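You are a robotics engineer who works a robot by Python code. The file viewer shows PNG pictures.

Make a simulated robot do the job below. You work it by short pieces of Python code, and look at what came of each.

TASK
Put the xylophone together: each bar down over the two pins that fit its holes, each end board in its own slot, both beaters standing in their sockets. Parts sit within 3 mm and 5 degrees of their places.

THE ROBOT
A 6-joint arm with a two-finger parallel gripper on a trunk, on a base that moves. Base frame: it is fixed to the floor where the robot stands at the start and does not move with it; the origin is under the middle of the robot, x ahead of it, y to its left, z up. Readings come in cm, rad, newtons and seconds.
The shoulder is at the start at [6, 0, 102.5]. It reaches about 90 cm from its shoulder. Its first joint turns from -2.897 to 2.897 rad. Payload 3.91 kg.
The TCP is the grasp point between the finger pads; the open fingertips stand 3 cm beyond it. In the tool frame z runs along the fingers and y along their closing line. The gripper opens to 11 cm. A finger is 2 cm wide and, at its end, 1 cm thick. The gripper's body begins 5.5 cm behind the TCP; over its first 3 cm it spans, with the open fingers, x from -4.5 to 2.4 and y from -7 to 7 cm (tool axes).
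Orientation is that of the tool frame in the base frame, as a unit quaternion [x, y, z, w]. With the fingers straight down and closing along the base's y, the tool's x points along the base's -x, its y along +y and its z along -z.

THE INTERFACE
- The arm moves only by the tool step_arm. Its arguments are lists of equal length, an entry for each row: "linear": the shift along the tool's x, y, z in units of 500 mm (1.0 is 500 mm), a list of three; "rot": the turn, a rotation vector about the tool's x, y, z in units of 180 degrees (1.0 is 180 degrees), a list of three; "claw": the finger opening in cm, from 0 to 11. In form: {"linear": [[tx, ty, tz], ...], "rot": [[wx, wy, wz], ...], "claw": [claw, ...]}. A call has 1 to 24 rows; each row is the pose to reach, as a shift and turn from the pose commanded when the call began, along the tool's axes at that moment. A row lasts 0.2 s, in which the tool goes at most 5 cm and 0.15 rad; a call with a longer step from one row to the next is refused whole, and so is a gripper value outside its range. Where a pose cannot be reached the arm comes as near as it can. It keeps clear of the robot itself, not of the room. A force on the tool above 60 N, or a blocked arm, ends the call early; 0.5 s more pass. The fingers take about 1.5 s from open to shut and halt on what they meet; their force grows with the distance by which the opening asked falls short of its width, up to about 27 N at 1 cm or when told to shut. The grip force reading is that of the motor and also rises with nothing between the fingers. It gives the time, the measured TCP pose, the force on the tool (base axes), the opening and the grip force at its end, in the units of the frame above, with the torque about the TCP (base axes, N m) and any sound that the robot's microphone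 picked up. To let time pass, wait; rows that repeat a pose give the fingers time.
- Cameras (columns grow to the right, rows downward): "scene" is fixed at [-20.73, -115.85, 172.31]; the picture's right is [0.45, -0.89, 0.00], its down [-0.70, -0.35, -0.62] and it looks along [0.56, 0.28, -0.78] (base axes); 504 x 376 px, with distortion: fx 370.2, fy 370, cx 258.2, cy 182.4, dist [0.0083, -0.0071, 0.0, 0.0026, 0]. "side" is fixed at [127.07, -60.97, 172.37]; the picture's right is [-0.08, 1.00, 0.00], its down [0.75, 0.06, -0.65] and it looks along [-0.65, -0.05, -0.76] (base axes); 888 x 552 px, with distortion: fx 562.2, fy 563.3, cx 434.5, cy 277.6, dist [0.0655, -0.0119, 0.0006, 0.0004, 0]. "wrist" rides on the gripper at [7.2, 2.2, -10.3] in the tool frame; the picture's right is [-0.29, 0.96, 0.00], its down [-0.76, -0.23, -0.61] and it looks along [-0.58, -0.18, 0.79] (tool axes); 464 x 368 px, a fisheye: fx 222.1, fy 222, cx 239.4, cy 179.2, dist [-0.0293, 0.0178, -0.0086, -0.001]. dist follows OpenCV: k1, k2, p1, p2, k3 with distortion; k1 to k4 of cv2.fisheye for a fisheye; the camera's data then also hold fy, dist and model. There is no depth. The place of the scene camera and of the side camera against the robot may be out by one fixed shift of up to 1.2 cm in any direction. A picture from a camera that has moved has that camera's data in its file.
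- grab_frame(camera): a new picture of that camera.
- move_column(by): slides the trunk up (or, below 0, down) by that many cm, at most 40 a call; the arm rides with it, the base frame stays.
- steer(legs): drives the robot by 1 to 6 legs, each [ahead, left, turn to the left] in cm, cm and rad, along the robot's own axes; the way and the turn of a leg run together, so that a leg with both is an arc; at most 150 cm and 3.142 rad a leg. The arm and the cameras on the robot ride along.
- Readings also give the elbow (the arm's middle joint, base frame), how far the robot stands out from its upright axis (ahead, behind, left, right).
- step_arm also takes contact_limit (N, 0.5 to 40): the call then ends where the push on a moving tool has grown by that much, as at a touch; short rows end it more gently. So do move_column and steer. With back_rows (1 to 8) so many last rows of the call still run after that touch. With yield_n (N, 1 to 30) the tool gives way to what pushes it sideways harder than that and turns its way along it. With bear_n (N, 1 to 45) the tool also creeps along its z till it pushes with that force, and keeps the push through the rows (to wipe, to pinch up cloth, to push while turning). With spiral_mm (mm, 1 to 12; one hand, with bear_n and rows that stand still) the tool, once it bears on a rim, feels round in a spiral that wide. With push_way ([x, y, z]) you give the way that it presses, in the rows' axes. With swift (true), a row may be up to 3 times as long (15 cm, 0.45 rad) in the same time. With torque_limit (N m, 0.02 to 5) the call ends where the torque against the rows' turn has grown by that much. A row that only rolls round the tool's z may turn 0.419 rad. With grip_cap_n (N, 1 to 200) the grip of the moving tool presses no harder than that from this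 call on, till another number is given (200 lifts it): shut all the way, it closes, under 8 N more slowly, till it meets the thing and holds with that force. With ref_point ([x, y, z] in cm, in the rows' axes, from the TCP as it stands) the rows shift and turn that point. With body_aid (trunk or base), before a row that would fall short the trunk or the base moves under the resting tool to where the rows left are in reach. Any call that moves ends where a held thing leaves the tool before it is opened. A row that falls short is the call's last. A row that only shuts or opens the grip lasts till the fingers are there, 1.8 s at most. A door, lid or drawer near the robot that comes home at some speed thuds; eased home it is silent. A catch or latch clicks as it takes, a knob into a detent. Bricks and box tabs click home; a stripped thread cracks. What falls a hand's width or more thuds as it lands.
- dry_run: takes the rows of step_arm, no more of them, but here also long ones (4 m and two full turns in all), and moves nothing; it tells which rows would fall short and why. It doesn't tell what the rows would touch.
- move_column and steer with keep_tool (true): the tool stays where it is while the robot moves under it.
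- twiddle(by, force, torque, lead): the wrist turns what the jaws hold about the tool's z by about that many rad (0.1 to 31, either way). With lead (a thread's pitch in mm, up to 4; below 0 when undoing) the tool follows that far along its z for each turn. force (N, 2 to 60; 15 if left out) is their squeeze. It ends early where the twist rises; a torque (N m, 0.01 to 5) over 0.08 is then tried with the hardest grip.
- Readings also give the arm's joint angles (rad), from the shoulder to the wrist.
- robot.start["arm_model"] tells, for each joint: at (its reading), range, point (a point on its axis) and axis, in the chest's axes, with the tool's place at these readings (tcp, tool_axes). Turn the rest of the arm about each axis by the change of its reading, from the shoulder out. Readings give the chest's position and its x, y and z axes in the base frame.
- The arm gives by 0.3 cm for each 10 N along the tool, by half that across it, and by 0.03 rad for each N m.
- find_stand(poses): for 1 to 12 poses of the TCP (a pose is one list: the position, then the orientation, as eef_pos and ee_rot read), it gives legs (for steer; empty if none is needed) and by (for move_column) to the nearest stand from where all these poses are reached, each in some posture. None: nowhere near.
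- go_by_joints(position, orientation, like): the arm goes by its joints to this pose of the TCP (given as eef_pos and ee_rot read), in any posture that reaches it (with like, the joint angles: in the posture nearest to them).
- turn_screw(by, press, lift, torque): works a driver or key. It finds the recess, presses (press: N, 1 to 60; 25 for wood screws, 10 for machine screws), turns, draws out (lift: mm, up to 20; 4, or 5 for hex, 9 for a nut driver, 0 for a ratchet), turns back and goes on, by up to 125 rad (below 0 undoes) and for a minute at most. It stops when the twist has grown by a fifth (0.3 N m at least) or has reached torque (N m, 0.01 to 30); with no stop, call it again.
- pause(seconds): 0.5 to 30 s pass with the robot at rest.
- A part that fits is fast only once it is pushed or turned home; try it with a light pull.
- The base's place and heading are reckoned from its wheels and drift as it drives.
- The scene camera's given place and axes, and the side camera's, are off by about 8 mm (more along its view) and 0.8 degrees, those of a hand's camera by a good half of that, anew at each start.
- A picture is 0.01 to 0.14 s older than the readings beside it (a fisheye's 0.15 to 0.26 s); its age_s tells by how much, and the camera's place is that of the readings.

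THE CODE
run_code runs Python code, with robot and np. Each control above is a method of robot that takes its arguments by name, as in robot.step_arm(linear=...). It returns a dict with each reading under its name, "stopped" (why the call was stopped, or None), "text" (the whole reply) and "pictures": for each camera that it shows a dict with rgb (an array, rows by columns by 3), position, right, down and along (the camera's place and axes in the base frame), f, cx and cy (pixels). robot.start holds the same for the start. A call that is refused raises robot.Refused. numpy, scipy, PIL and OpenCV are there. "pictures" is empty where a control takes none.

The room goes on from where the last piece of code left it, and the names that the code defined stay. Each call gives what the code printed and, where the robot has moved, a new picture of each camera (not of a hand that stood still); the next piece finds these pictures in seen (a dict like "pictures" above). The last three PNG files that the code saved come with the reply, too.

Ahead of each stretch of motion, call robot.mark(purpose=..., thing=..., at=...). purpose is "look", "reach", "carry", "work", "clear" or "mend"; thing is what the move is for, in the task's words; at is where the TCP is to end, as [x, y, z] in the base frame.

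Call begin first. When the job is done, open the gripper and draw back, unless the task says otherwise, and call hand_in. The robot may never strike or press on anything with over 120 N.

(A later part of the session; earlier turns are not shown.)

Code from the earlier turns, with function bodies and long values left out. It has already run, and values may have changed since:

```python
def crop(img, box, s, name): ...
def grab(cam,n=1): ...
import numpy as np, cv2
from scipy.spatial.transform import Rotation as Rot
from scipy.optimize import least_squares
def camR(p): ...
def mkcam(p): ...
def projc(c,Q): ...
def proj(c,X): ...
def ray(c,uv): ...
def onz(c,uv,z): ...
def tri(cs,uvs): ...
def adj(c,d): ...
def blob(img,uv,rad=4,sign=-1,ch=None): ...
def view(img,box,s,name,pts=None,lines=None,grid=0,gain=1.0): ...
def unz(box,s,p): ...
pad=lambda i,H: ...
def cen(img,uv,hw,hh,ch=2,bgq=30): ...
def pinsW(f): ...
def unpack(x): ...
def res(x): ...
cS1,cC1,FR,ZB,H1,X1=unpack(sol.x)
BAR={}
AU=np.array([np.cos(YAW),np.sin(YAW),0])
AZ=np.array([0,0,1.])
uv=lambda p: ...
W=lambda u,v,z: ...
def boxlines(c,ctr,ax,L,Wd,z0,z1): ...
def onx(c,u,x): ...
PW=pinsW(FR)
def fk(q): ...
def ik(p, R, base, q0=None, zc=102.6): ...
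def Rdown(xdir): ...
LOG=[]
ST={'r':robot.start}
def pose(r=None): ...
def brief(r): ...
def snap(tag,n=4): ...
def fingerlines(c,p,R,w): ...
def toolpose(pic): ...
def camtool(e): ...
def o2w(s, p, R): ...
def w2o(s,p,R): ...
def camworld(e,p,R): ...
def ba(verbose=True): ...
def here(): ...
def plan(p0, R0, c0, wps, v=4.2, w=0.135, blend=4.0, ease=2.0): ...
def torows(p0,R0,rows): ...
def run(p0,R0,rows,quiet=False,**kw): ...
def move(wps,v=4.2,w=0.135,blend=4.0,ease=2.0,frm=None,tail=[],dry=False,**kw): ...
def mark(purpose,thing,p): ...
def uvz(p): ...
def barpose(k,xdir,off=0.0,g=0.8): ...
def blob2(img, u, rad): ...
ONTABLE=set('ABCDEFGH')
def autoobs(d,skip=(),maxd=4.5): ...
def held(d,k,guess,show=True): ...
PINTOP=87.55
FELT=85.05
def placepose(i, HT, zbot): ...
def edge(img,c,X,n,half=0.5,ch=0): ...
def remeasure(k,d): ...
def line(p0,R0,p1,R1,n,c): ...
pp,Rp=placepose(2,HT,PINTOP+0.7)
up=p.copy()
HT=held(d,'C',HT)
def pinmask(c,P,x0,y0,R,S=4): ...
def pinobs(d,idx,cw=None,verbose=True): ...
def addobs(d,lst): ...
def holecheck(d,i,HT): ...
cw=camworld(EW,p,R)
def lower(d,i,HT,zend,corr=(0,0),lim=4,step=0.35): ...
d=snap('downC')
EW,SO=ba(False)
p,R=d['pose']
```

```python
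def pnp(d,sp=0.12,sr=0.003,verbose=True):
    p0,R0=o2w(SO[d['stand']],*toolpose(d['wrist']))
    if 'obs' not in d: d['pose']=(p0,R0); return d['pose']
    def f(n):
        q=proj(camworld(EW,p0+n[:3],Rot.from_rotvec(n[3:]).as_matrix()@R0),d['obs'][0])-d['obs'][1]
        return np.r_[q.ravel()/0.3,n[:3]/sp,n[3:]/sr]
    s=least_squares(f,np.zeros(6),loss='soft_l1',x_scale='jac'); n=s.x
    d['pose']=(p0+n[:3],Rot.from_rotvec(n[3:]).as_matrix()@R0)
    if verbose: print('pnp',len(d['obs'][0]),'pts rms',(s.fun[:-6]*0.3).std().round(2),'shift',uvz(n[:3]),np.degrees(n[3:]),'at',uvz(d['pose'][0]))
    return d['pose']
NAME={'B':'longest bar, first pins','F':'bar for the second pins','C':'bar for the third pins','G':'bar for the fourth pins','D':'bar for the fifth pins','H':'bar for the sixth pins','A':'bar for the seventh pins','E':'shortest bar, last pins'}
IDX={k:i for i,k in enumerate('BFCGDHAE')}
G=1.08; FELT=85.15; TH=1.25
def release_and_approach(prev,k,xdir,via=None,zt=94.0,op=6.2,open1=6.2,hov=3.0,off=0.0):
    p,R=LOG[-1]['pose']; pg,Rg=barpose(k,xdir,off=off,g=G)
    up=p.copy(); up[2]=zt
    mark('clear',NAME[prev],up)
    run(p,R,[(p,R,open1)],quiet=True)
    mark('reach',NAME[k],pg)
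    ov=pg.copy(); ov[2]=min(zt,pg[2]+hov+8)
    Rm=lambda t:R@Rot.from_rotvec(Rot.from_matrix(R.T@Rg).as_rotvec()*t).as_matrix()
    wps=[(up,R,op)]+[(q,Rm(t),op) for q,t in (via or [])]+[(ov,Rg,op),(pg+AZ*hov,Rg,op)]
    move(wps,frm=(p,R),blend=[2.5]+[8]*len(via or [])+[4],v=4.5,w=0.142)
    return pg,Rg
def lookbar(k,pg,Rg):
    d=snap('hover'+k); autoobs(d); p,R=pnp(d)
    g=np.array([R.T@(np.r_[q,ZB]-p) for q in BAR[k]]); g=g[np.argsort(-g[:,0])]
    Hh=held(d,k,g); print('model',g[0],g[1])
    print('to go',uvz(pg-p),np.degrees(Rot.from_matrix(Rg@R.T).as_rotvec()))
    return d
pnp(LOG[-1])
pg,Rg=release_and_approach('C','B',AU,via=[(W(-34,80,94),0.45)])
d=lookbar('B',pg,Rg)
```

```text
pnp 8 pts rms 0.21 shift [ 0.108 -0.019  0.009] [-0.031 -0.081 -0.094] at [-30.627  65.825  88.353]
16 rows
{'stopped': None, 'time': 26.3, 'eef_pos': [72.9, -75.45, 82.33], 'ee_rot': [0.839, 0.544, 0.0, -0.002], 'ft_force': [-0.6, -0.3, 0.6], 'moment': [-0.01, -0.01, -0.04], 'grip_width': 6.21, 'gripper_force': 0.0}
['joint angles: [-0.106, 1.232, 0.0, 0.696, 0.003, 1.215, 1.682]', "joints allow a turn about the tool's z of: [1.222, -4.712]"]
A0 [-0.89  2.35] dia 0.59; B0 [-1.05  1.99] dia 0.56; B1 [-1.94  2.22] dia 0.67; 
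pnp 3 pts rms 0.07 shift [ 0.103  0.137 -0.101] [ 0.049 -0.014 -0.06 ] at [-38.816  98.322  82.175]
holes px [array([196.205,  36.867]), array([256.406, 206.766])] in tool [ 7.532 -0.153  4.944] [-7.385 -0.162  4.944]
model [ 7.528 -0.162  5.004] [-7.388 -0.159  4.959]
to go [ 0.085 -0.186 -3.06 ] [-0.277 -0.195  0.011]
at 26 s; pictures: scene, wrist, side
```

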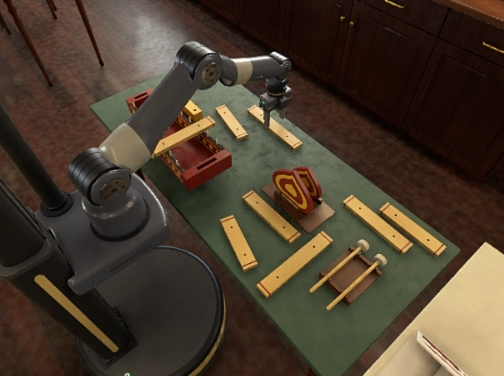

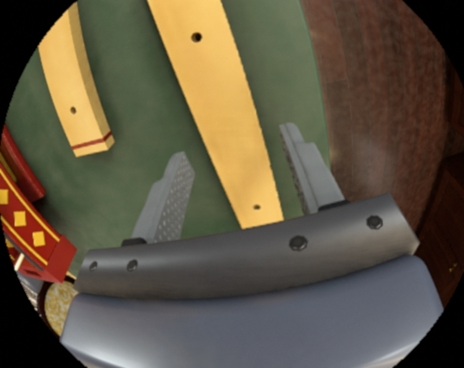

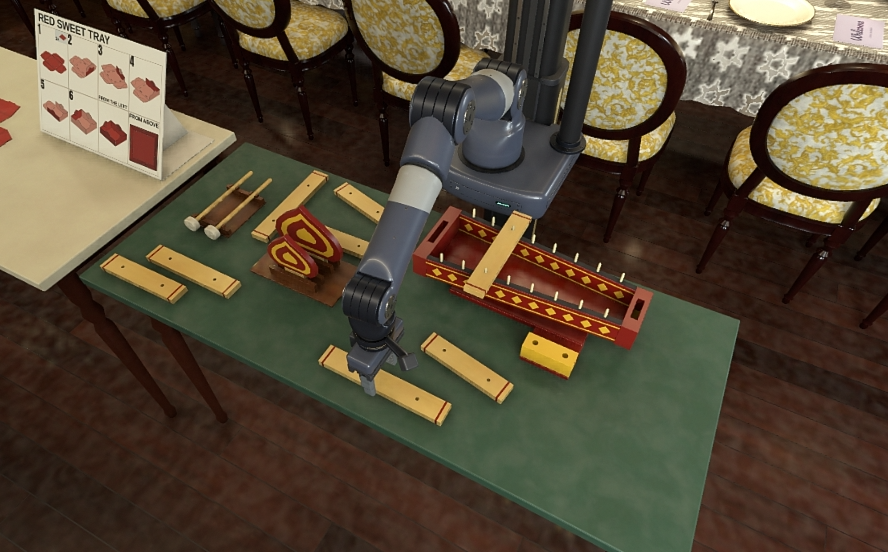

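```python
def grasp(d,k,pg,Rg,op=6.2,dz=0):
    p,R=d['pose']; pg=pg+AZ*dz
    r=move([(pg,Rg,op)],frm=(p,R),v=1.4,ease=1.5,tail=[0])
    d=snap('grip'+k); autoobs(d,skip=k); pnp(d); return d
def heldfit(d,k,x0=None,z0=1.93,verbose=True):
    # bar pose in the tool frame from its edges and visible holes
    ct=camtool(EW); D=np.linalg.norm(BAR[k][0]-BAR[k][1]); img=d['wrist']['f32']; x0=x0 or 0.0
    hs=[]
    for s in (1,-1):
        X=np.array([x0+s*D/2,-0.04,z0]); u=proj(ct,X)[0]
        b=None if u[1]>221.5 else blob2(img,u,222*0.35/np.linalg.norm(X-ct['t'])+1.5); hs.append(None if b is None else b[0])
    ed=[]
    for x,sg in [(x,sg) for x in (8.5,7,5.5,4,2.5) for sg in (1,-1)]+[(x,-1) for x in (-3,-4,-5,-6)]:
        if abs(x-x0)>D/0.552/2-1.6: continue
        X=np.array([x,sg*2.1-0.04,z0]); n=np.array([0,sg,0.]); ss=np.arange(-0.3,0.3,0.01); U=proj(ct,X+ss[:,None]*n).astype(np.float32)
        pr=cv2.remap(img[...,1].astype(np.float32),U[:,0][None],U[:,1][None],cv2.INTER_CUBIC)[0]
        if pr[:6].mean()-pr[-6:].mean()<35: continue
        f=np.clip((pr-pr[-6:].mean())/(pr[:6].mean()-pr[-6:].mean()),0,1)
        ed.append((sg,proj(ct,X+n*(-0.3+f.sum()*0.01))[0]))
    def model(v):
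        Rb=Rot.from_euler('zy',[v[3],v[4]]).as_matrix(); return v[:3],Rb
    def f(v):
        c,Rb=model(v); r=[]
        for s,u in zip((1,-1),hs):
            if u is not None: r+=list((proj(ct,c+Rb[:,0]*s*D/2)[0]-u)/0.2)
        for sg,u in ed:
            w=ray(ct,u)[0]; t=((c-ct['t'])@Rb[:,2])/(w@Rb[:,2]); X=ct['t']+w*t
            r.append(((X-c)@Rb[:,1]*sg-BW/2)/0.025)
        return np.r_[r,(v[2]-z0)/0.15,v[4]/0.006,v[3]/0.005]
    s=least_squares(f,[x0,-0.04,z0,0,0],loss='soft_l1',x_scale='jac'); c,Rb=model(s.x)
    if verbose: print('held',c,'yaw,pitch',np.degrees(s.x[3:]),'holes',[h is not None for h in hs],'edges',len(ed),'rms',s.fun.std().round(2))
    return np.array([c+Rb[:,0]*D/2,c-Rb[:,0]*D/2])
BW=4.2
for tag in ('liftC','overC2'): print(heldfit([L for L in LOG if L['tag']==tag][0],'C',0.95))
d=grasp(d,'B',pg,Rg,dz=0.03); HT=heldfit(d,'B'); print(HT)
```

```text
held [ 0.952 -0.052  1.907] yaw,pitch [-0.042  0.068] holes [True, True] edges 14 rms 0.96
[[ 7.703 -0.057  1.899]
 [-5.799 -0.047  1.915]]
held [ 0.941 -0.021  1.813] yaw,pitch [0.13  0.782] holes [True, True] edges 14 rms 0.74
[[ 7.691 -0.005  1.721]
 [-5.81  -0.036  1.905]]
5 rows
{'stopped': None, 'time': 28.8, 'eef_pos': [72.85, -75.3, 79.14], 'ee_rot': [0.842, 0.54, 0.001, 0.001], 'ft_force': [0.9, -0.8, -0.9], 'moment': [0.04, -0.01, -0.01], 'grip_width': 4.14, 'gripper_force': 26.1}
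['joint angles: [-0.11, 1.276, 0.0, 0.709, 0.0, 1.152, 1.695]', "joints allow a turn about the tool's z of: [1.222, -4.712]"]
A0 [-0.32  2.42] dia 0.55; 
pnp 1 pts rms 0.03 shift [ 0.12   0.073 -0.071] [-0.02  -0.023 -0.055] at [-38.703  98.181  79.064]
held [-0.055 -0.022  1.769] yaw,pitch [-0.196  0.16 ] holes [True, False] edges 14 rms 0.34
[[ 7.403 -0.047  1.748]
 [-7.513  0.004  1.789]]
at 29 s; pictures: scene, wrist, side
```

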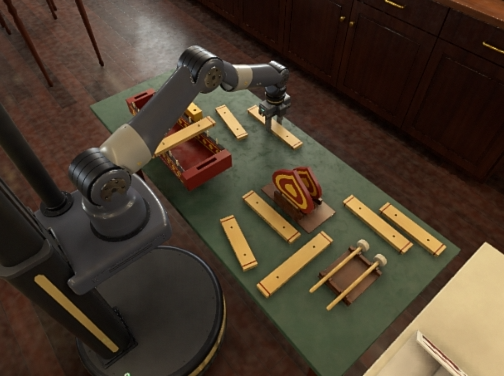

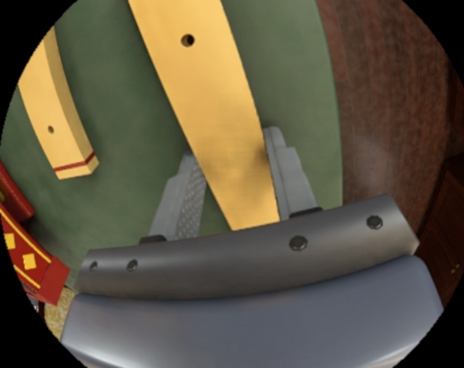

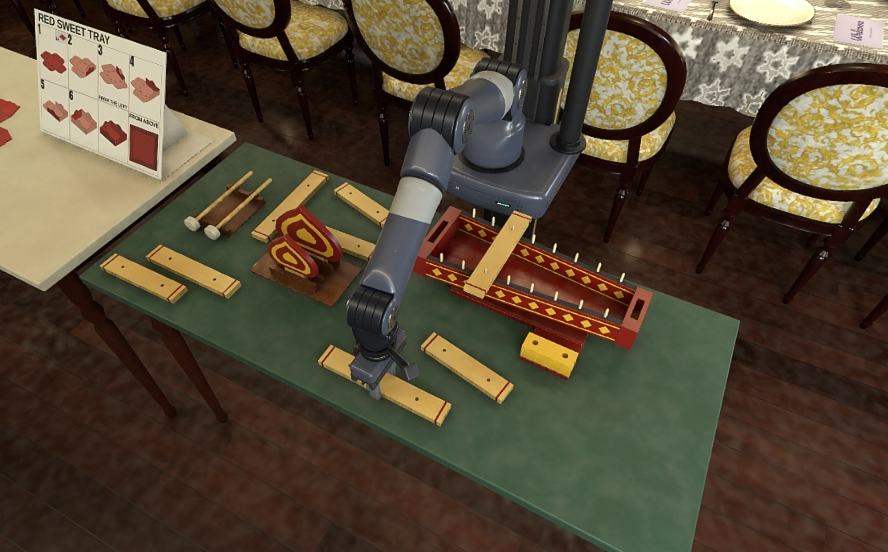

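```python
def held2(d,k,x0=0.0,z0=1.9):
    ct=camtool(EW); D=np.linalg.norm(BAR[k][0]-BAR[k][1]); us=[]
    for s in (1,-1):
        X=np.array([x0+s*D/2,-0.04,z0]); u=proj(ct,X)[0]
        b=None if u[1]>221.5 else blob2(d['wrist']['f32'],u,222*0.35/np.linalg.norm(X-ct['t'])+1.5); us.append(None if b is None else b[0])
    if us[0] is None: print('near hole not found'); return None
    if us[1] is None:
        a=onz(ct,us[0],z0)[0]; Hh=np.array([a,[a[0]-D,-0.045,z0]])
    else:
        s=least_squares(lambda z:np.linalg.norm(np.diff(onz(ct,us,z[0]),axis=0))-D,[2.1]); Hh=onz(ct,us,s.x[0])
    print('holes px',us,'tool',Hh[0],Hh[1]); return Hh
def carry(k,HT,via=None,zl=None,v=3.4,bl=None):
    p,R=LOG[-1]['pose']; i=IDX[k]; pp,Rp=placepose(i,HT,PINTOP+0.6)
    mark('carry',NAME[k],pp); ONTABLE.discard(k)
    Rm=lambda t:R@Rot.from_rotvec(Rot.from_matrix(R.T@Rp).as_rotvec()*t).as_matrix()
    up=p.copy(); up[2]=zl or pp[2]+2
    wps=[(up,R,0)]+[(q,Rm(t),0) for q,t in (via or [])]+[(pp+AZ*2.5,Rp,0),(pp,Rp,0)]
    return move(wps,frm=(p,R),blend=bl or [3]+[8]*len(via or [])+[2],v=v,ease=3.5,w=0.14)
def lookpins(k,HT,pins,skip=()):
    d=snap('over'+k); H2=held2(d,k,HT[:,0].mean(),HT[0,2]); autoobs(d,skip=skip); addobs(d,pinobs(d,pins)); pnp(d)
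    holecheck(d,IDX[k],H2); cw=camworld(EW,*d['pose'])
    view(d['wrist']['f32'],(0,0,464,250),3,'a.png',pts=proj(cw,np.vstack([PW+AZ*1.25,PW-AZ*1.15])))
    return d,H2
HT=held2(d,'B')
r=carry('B',HT,zl=88,via=[(W(-39,84,94),0.45)],bl=[4,8,2])
if not r['stopped']: d,HT=lookpins('B',HT,[1,3,4,9,11,12])
```

```text
holes px [array([187.407,  40.021]), None] tool [ 7.41 -0.08  1.9 ] [-7.507 -0.045  1.9  ]
18 rows
{'stopped': None, 'time': 32.9, 'eef_pos': [41.84, -62.77, 91.38], 'ee_rot': [0.211, 0.978, 0.0, -0.003], 'ft_force': [-0.5, -0.5, -0.9], 'moment': [0.0, -0.03, -0.01], 'grip_width': 4.14, 'gripper_force': 27.2}
['joint angles: [-0.195, 0.332, 0.0, 2.028, -0.002, 0.787, 0.206]', "joints allow a turn about the tool's z of: [2.793, -3.142]"]
holes px [array([187.531,  40.268]), None] tool [ 7.395 -0.079  1.9  ] [-7.521 -0.045  1.9  ]
D0 [-0.53  0.25] dia 0.6; D1 [-0.42  0.58] dia 0.54; E0 [0.37 0.4 ] dia 0.52; E1 [-0.09  0.09] dia 0.54; sock0 [0.06 0.46] dia 0.81; sock1 [0.06 0.31] dia 0.77; 
pin 1 [0.25 0.  ] 0.91; pin 3 [0.75 0.25] 0.93; pin 9 [1.75 2.75] 0.46; pin 11 [0.75 0.5 ] 0.51; pin 12 [2.   1.75] 0.46; 
pnp 8 pts rms 0.22 shift [-0.005 -0.002 -0.07 ] [0.044 0.028 0.035] at [-40.289  64.62   91.362]
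wrist: hole-pin (u,v), z [array([-0.161, -0.132]), array([-0.12 , -0.136])] [89.506 89.417]
  scene 0 px [-0.21 -0.1 ] hole-pin [-0.086 -0.159]
  side 1 px [ 0.29 -0.21] hole-pin [-0.096 -0.214]
  scene 1 px [-0.11 -0.41] hole-pin [ 0.057 -0.055]
at 33 s; pictures: scene, wrist, side, a.png
```

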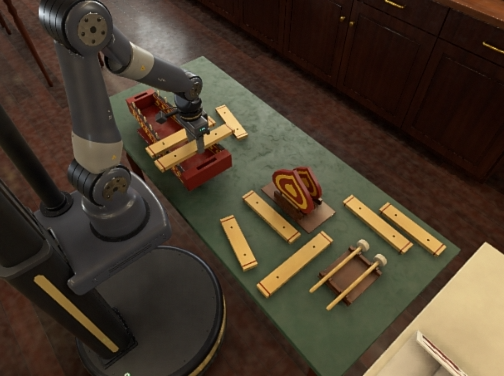

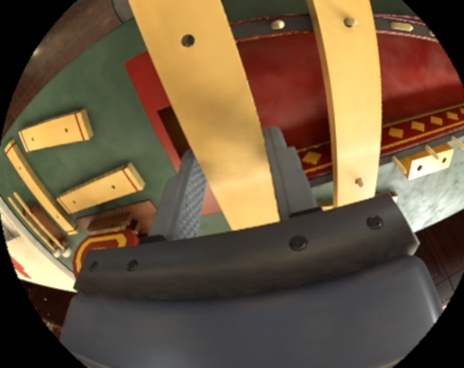

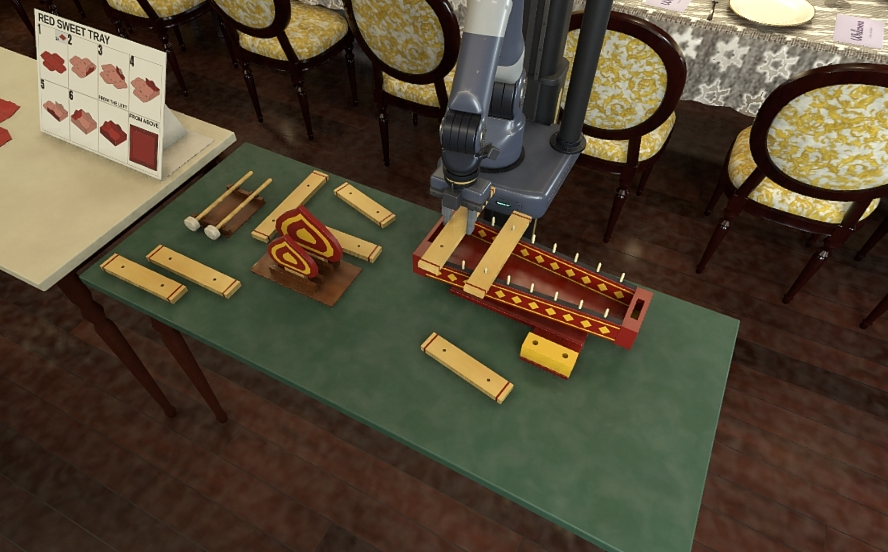

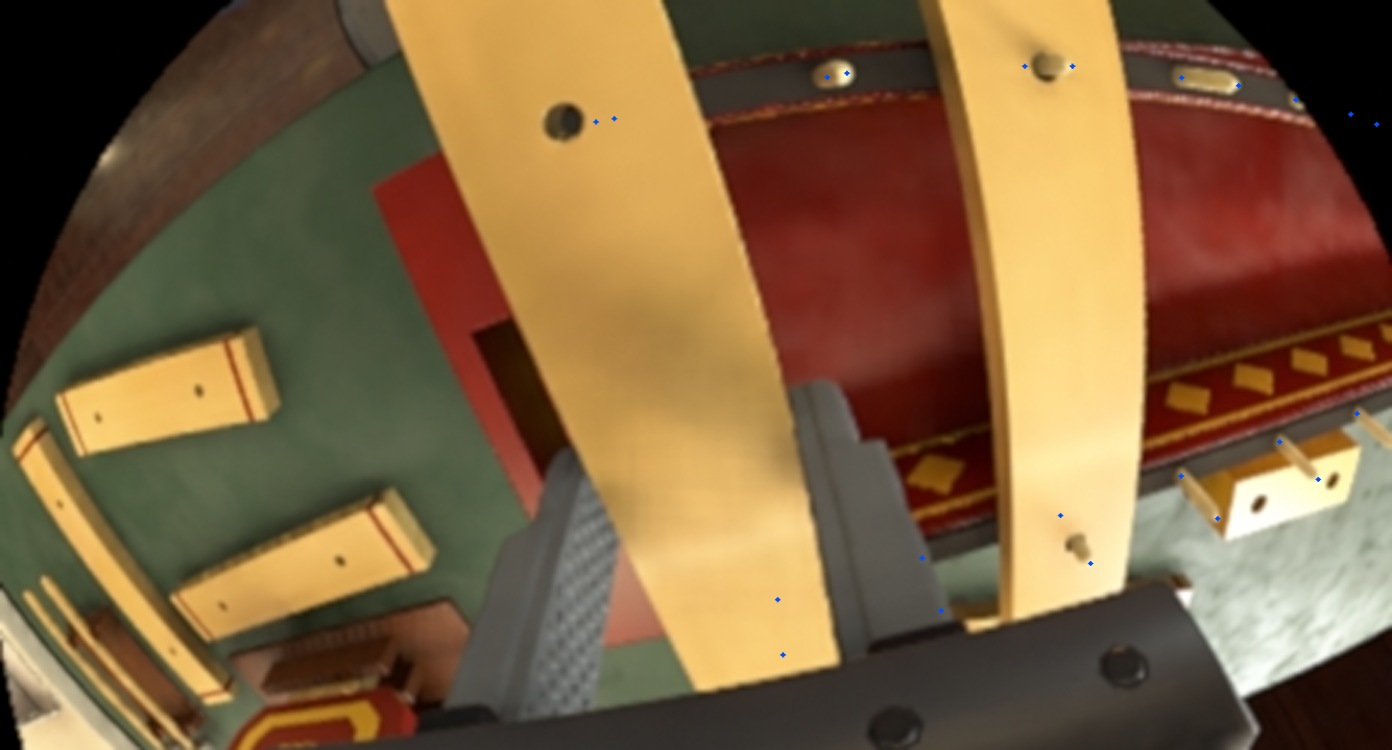

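```python
def lookdown(k,HT,pins):
    d=snap('down'+k); autoobs(d); addobs(d,pinobs(d,pins)); p,R=pnp(d); print('bar top',(p+HT@R.T)[:,2])
    view(d['wrist']['f32'],(0,0,464,250),3,'a.png')
    c=proj(cS1,(PW[IDX[k]]+PW[IDX[k]+8])/2)[0]
    view(d['side']['f32'],(c[0]-70,c[1]-55,c[0]+70,c[1]+60),7,'b.png',gain=1.1)
    return d
r=lower(d,0,HT,FELT-0.3,corr=(-0.03,0.01))
d=lookdown('B',HT,[1,3])
```

```text
13 rows
{'stopped': "stopped in row 13: the force on the tool changed by as much as was asked; the commanded pose now lies on the row's line, as far along as the tool got", 'time': 36.2, 'eef_pos': [41.94, -62.82, 88.3], 'ee_rot': [0.211, 0.978, -0.001, 0.002], 'ft_force': [-0.1, 0.0, -0.7], 'moment': [0.0, 0.03, 0.01], 'grip_width': 4.14, 'gripper_force': 26.7}
['joint angles: [-0.197, 0.412, 0.0, 2.054, -0.005, 0.668, 0.209]', "joints allow a turn about the tool's z of: [2.793, -3.142]", "stopped in row 13: the force on the tool changed by as much as was asked; the commanded pose now lies on the row's line, as far along as the tool got"]
D0 [-0.28  0.38] dia 0.55; D1 [-0.05  0.69] dia 0.49; E0 [0.43 0.33] dia 0.52; E1 [-0.    0.02] dia 0.51; sock0 [ 0.68 -0.08] dia 0.78; 
pin 1 [ 1.5  -1.25] 0.92; 
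pnp 6 pts rms 0.21 shift [-0.087  0.049 -0.062] [ 0.124  0.108 -0.046] at [-40.22   64.797  88.38 ]
bar top [86.455 86.506]
at 36 s; pictures: scene, wrist, side, a.png, b.png
```

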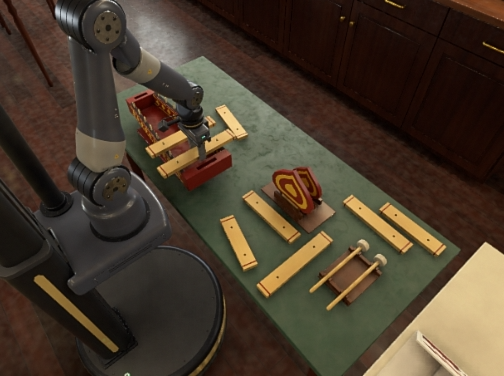

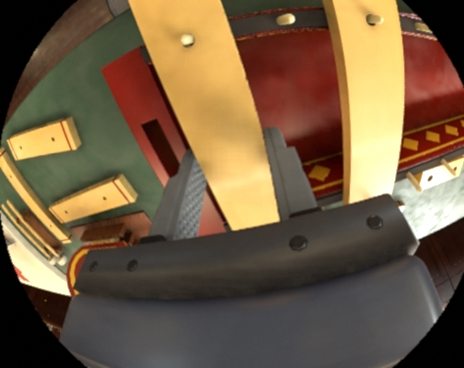

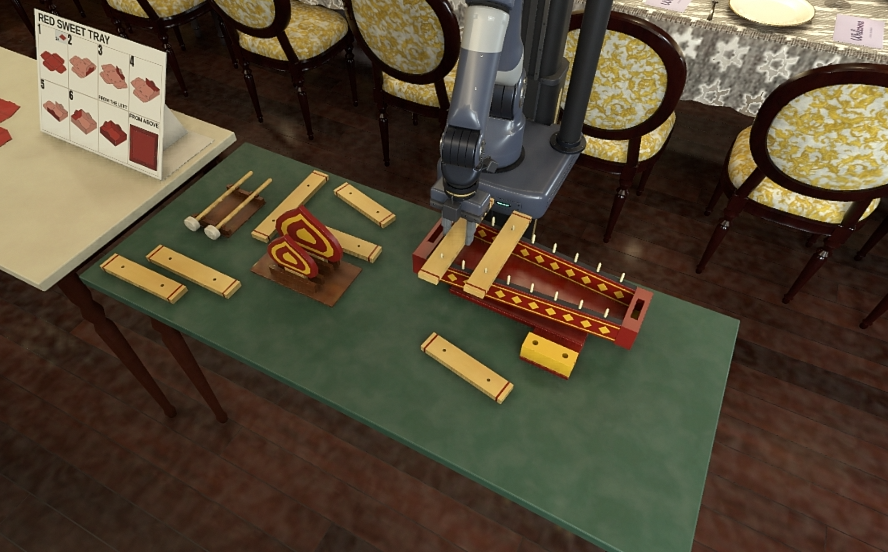

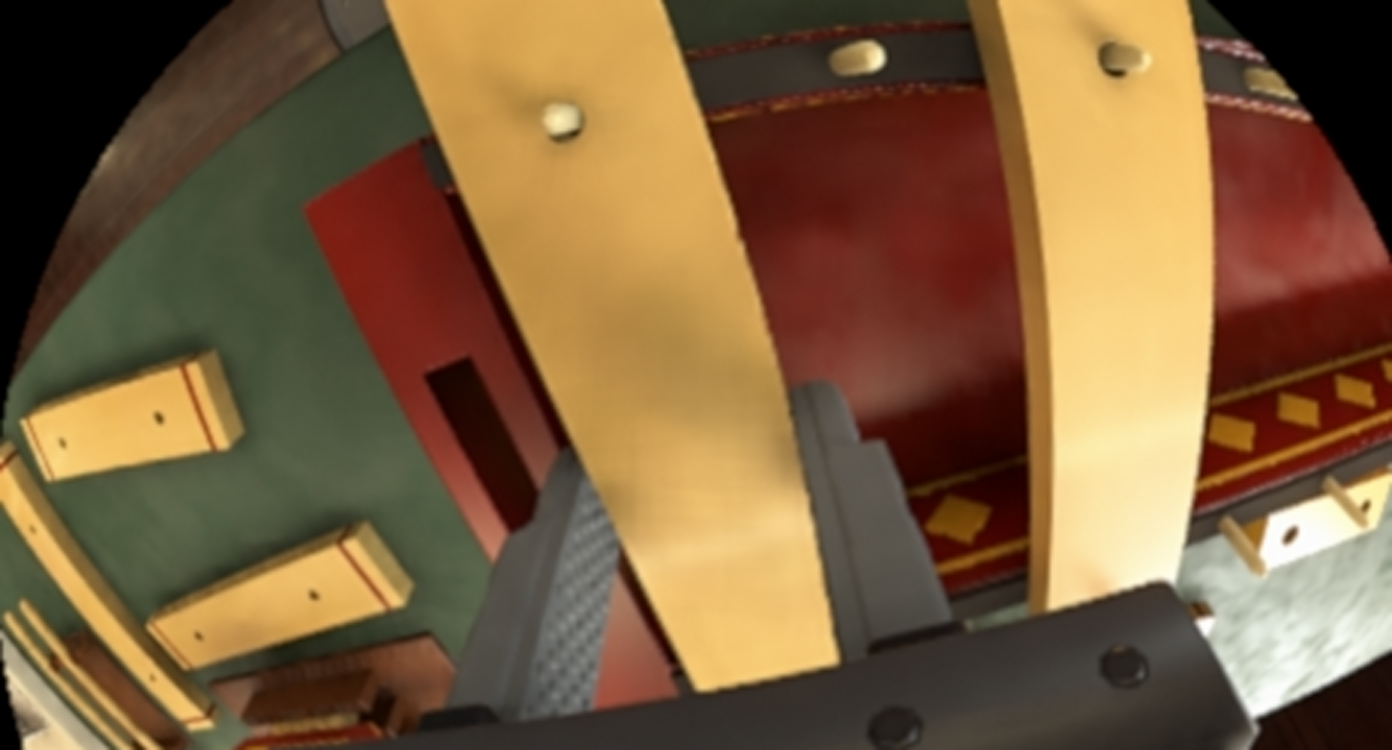

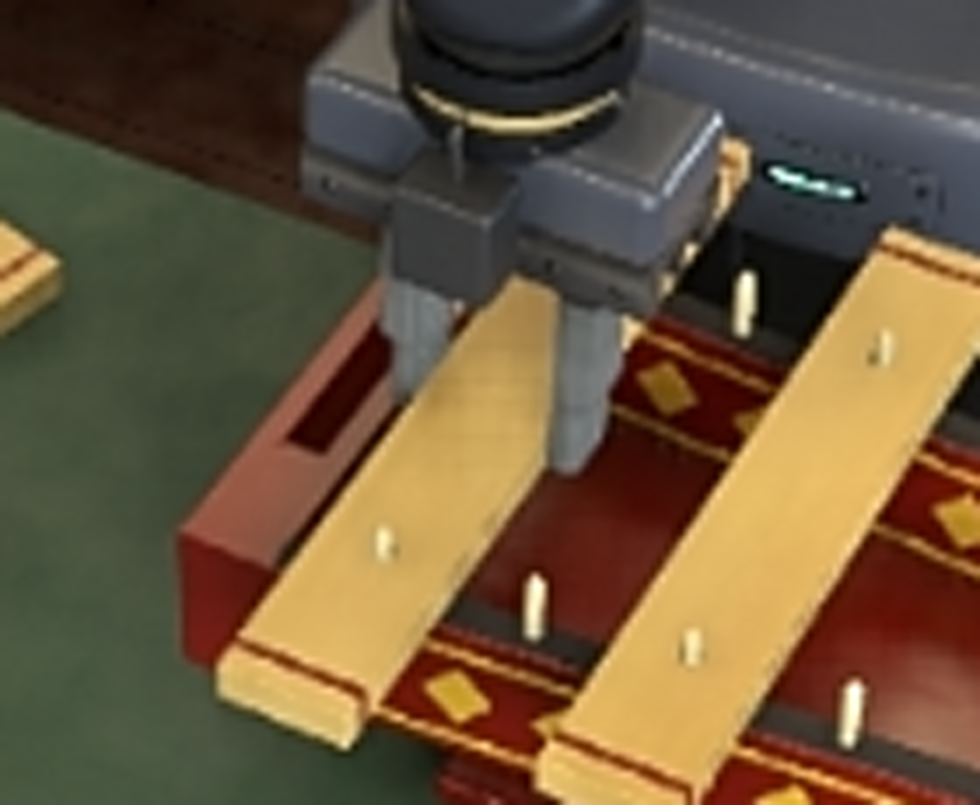

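```python
pg,Rg=release_and_approach('B','A',AU,via=[(W(-32,79,94),0.55)])
d=lookbar('A',pg,Rg)
```

```text
17 rows
{'stopped': None, 'time': 40.9, 'eef_pos': [67.97, -59.74, 81.94], 'ee_rot': [0.884, 0.468, 0.001, 0.0], 'ft_force': [-0.8, 0.6, 0.4], 'moment': [-0.02, 0.01, 0.01], 'grip_width': 6.22, 'gripper_force': 0.0}
['joint angles: [-0.351, 1.031, 0.0, 1.131, 0.002, 0.976, 2.1]', "joints allow a turn about the tool's z of: [0.873, -5.061]"]
A0 [0.43 2.62] dia 0.61; A1 [0.67 3.45] dia 0.66; sock0 [1.43 2.53] dia 0.9; 
pnp 3 pts rms 0.11 shift [ 0.206  0.073 -0.026] [ 0.253 -0.025  0.022] at [-26.472  87.334  81.907]
holes px [array([210.06 ,  70.397]), array([253.139, 193.608])] in tool [ 5.135 -0.002  4.643] [-5.457 -0.005  4.643]
model [ 5.121 -0.01   4.737] [-5.47  -0.012  4.686]
to go [-0.146 -0.044 -2.792] [-0.279  0.088 -0.011]
at 41 s; pictures: scene, wrist, side
```

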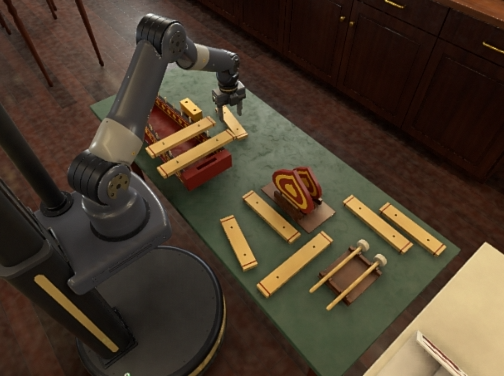

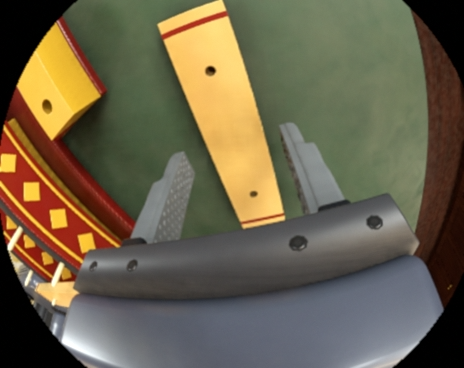

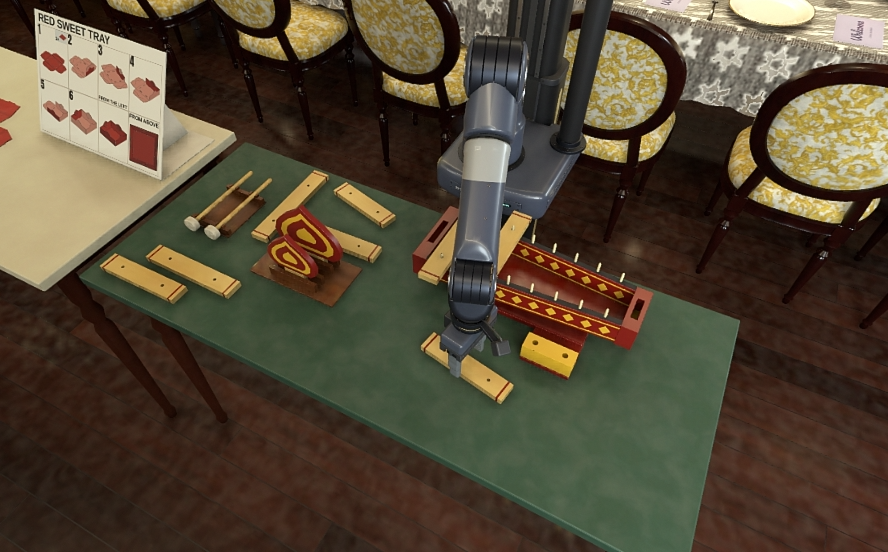

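```python
d=grasp(d,'A',pg,Rg,dz=0.04)
EW,SO=ba(False); print(EW[:3],np.degrees(EW[3:]),SO[1][:3],np.degrees(SO[1][3:]))
HT=held2(d,'A')
if 4.0<ST['r']['grip_width']<4.25 and HT[0,2]<2.08:
    r=carry('A',HT,zl=93,bl=[4,2])
    if not r['stopped']: d,HT=lookpins('A',HT,[3,4,5,7,11,12,13,15])
```

```text
5 rows
{'stopped': None, 'time': 43.1, 'eef_pos': [68.08, -59.78, 79.21], 'ee_rot': [0.884, 0.468, -0.005, 0.002], 'ft_force': [-0.3, 0.4, 1.9], 'moment': [-0.02, 0.05, -0.05], 'grip_width': 4.1, 'gripper_force': 26.7}
['joint angles: [-0.353, 1.086, 0.0, 1.121, -0.009, 0.939, 2.108]', "joints allow a turn about the tool's z of: [0.873, -5.061]"]
sock0 [-1.09  1.73] dia 0.79; 
pnp 1 pts rms 0.02 shift [ 0.024  0.06  -0.09 ] [-0.034 -0.008 -0.027] at [-26.618  87.288  79.201]
[-0.225  0.176  0.853] [-0.545  0.458 -0.099] [ 0.735 -0.519 -0.135] [ 0.04  -0.     0.188]
holes px [array([202.286,  76.731]), array([254.155, 215.097])] tool [ 5.337 -0.048  1.993] [-5.255 -0.029  1.993]
20 rows
{'stopped': None, 'time': 47.6, 'eef_pos': [53.73, -36.57, 91.56], 'ee_rot': [0.212, 0.977, -0.002, 0.001], 'ft_force': [-0.6, 0.2, -1.5], 'moment': [0.02, -0.02, -0.02], 'grip_width': 4.1, 'gripper_force': 26.1}
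['joint angles: [-0.857, 0.653, 0.0, 1.506, -0.003, 0.984, 0.869]', "joints allow a turn about the tool's z of: [2.094, -3.84]"]
holes px [array([202.295,  77.243]), array([254.37 , 215.334])] tool [ 5.311 -0.056  1.989] [-5.281 -0.019  1.989]

pin 3 [1.5  0.25] 0.86; pin 4 [0.75 0.75] 0.98; pin 5 [0.25 0.75] 0.99; pin 7 [-0.5  1. ] 0.93; pin 11 [0.5  0.25] 0.71; pin 12 [-2.75  4.  ] 0.39; pin 13 [-0.25 -1.75] 0.3; pin 15 [0.5 0.5] 0.6; 
pnp 4 pts rms 0.23 shift [ 0.044 -0.07   0.079] [-0.097  0.082 -0.058] at [-11.325  64.729  91.39 ]
wrist: hole-pin (u,v), z [array([-0.003, -0.077]), array([ 0.016, -0.105])] [89.4   89.403]
  scene 0 px [-0.19 -0.17] hole-pin [ 0.12  -0.085]
  side 1 px [ 0.21 -0.55] hole-pin [ 0.006 -0.248]
  scene 1 px [-0.07  0.13] hole-pin [-0.03  -0.161]
at 48 s; pictures: scene, wrist, side, a.png
```

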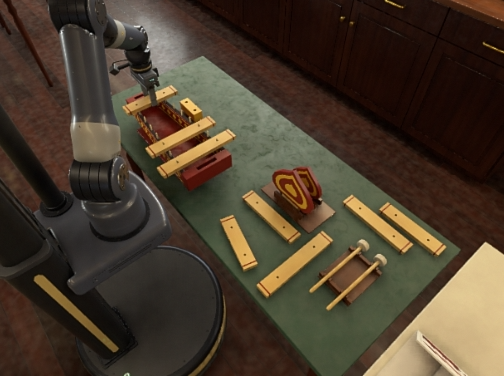

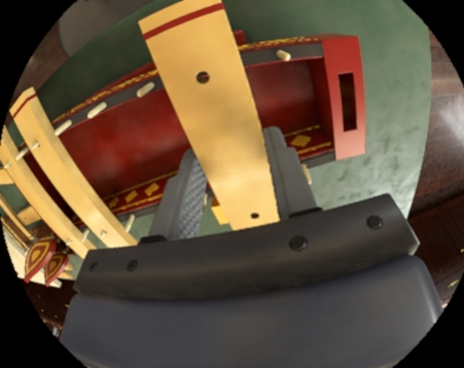

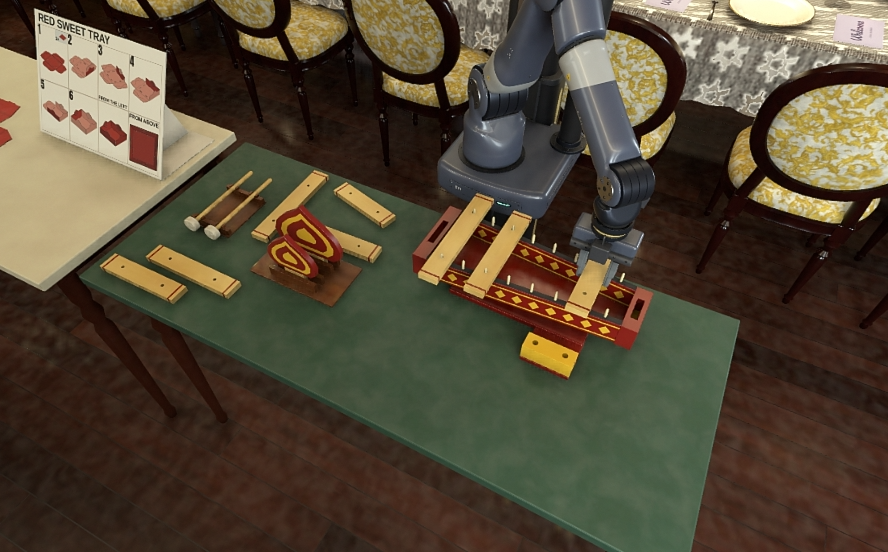

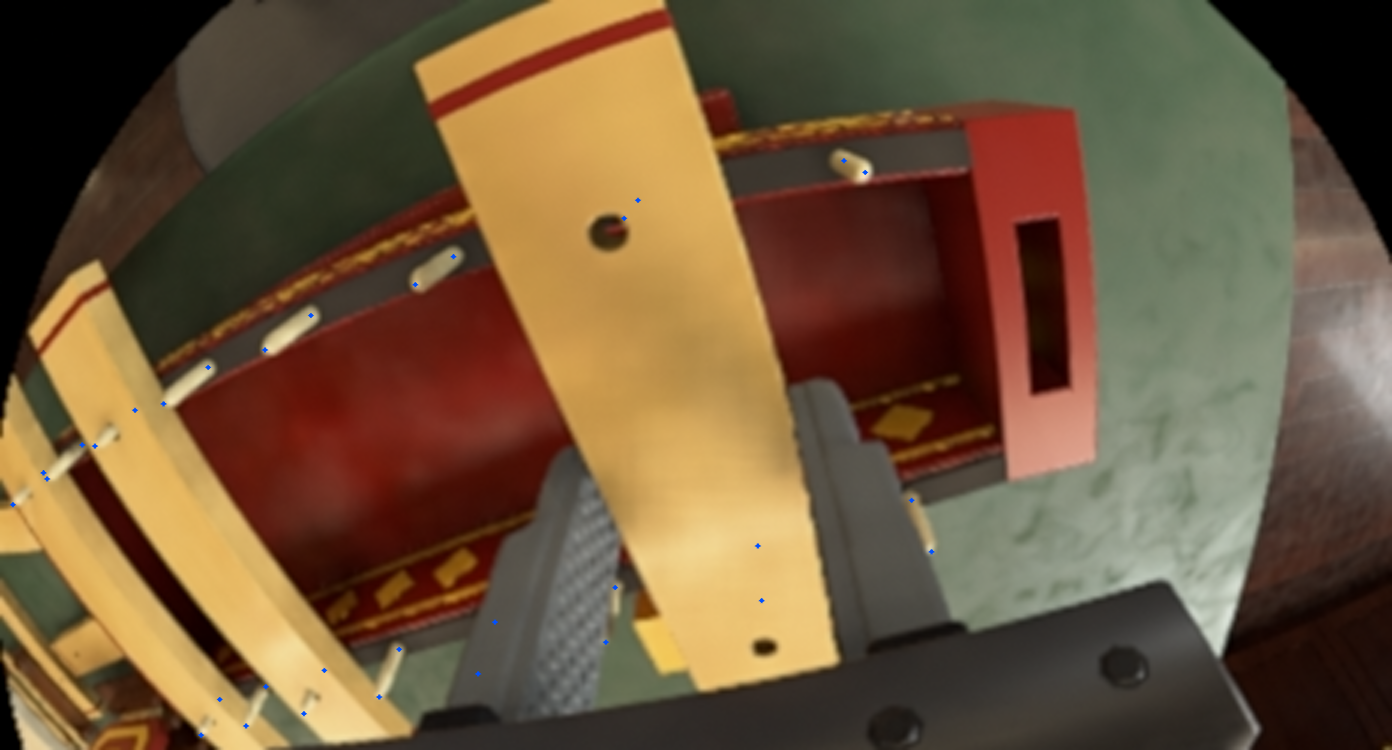

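```python
r=lower(d,6,HT,FELT-0.3,corr=(-0.01,0.03))
d=lookdown('A',HT,[3,4,5,7])
```

```text
13 rows
{'stopped': "stopped in row 13: the force on the tool changed by as much as was asked; the commanded pose now lies on the row's line, as far along as the tool got", 'time': 50.9, 'eef_pos': [53.82, -36.64, 88.46], 'ee_rot': [0.213, 0.977, 0.003, 0.001], 'ft_force': [0.2, 0.3, -1.9], 'moment': [0.01, 0.01, 0.03], 'grip_width': 4.1, 'gripper_force': 26.6}
['joint angles: [-0.848, 0.705, 0.0, 1.529, 0.007, 0.902, 0.857]', "joints allow a turn about the tool's z of: [2.094, -3.84]", "stopped in row 13: the force on the tool changed by as much as was asked; the commanded pose now lies on the row's line, as far along as the tool got"]
D0 [0.36 0.24] dia 0.74; 
pin 3 [0.25 0.5 ] 0.8; pin 4 [-0.25  0.75] 0.98; pin 5 [-0.5  1. ] 0.95; pin 7 [0.75 0.5 ] 0.9; 
pnp 5 pts rms 0.18 shift [-0.008 -0.024 -0.084] [-0.091  0.073 -0.064] at [-11.416  64.875  88.422]
bar top [86.437 86.43 ]
at 51 s; pictures: scene, wrist, side, a.png, b.png
```

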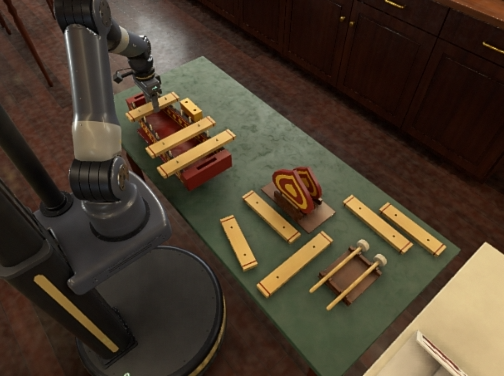

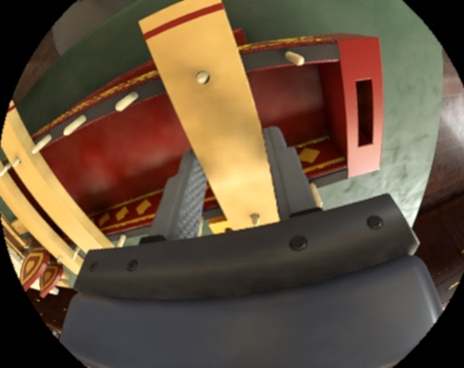

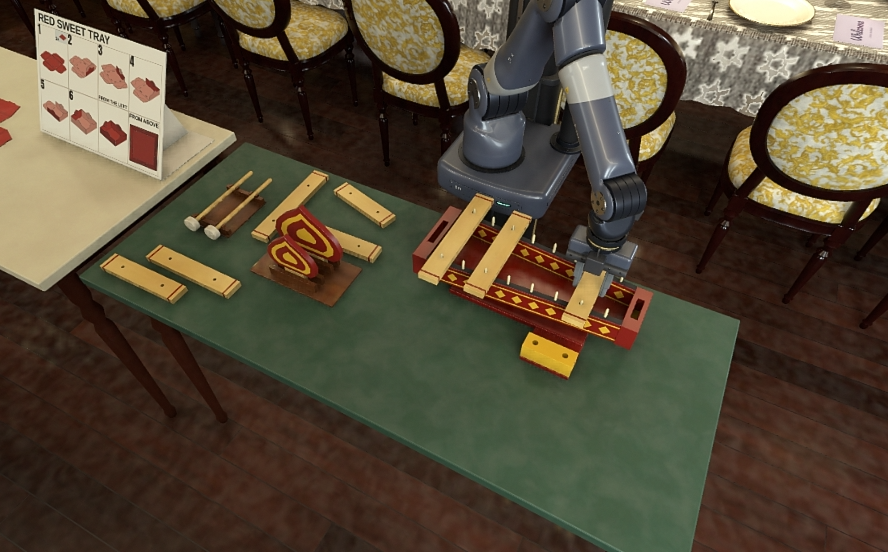

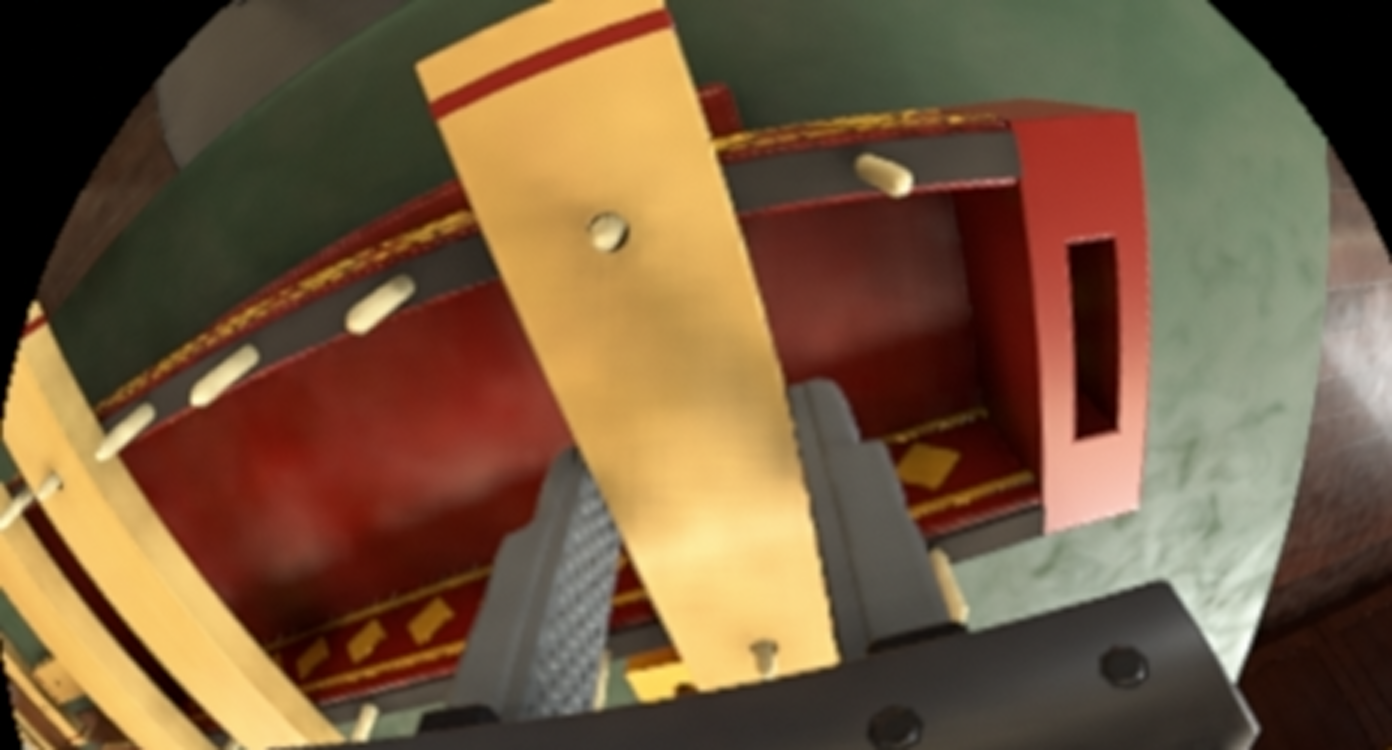

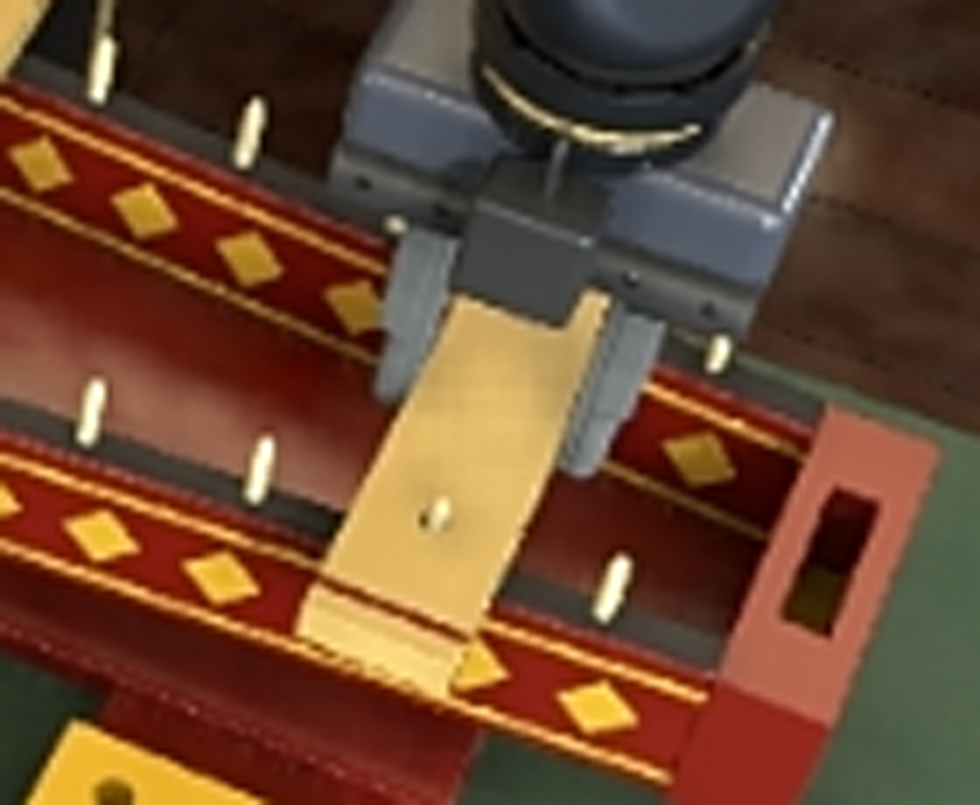

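```python
LOG[-1]['obs']=(LOG[-1]['obs'][0][:-1],LOG[-1]['obs'][1][:-1])
pg,Rg=release_and_approach('A','D',AU,via=[(W(-42,68,94.5),0.55)],op=5.7,open1=5.7)
d=lookbar('D',pg,Rg)
view(d['scene']['f32'],(225,140,340,250),9,'a.png',gain=1.3)
```

```text
18 rows
{'stopped': None, 'time': 55.5, 'eef_pos': [36.11, -91.07, 82.29], 'ee_rot': [0.828, 0.561, 0.002, 0.002], 'ft_force': [-0.7, -0.2, 0.4], 'moment': [-0.01, 0.02, -0.01], 'grip_width': 5.73, 'gripper_force': 0.0}
['joint angles: [0.553, 0.773, 0.0, 1.679, 0.005, 0.684, 0.977]', "joints allow a turn about the tool's z of: [1.92, -4.014]"]
D0 [-1.62 -0.5 ] dia 0.58; D1 [-0.92 -0.7 ] dia 0.65; E0 [-1.16 -1.6 ] dia 0.53; E1 [-0.75 -1.44] dia 0.59; 
pnp 4 pts rms 0.12 shift [-0.055  0.097  0.057] [0.016 0.113 0.33 ] at [-68.32   71.394  82.158]
holes px [array([206.042,  59.797]), array([253.642, 197.105])] in tool [ 5.924 -0.059  4.922] [-6.098 -0.123  4.922]
model [ 5.92  -0.071  4.982] [-6.102 -0.113  4.943]
to go [-0.079 -0.071 -3.043] [-0.102  0.25  -0.201]
at 55 s; pictures: scene, wrist, side, a.png
```

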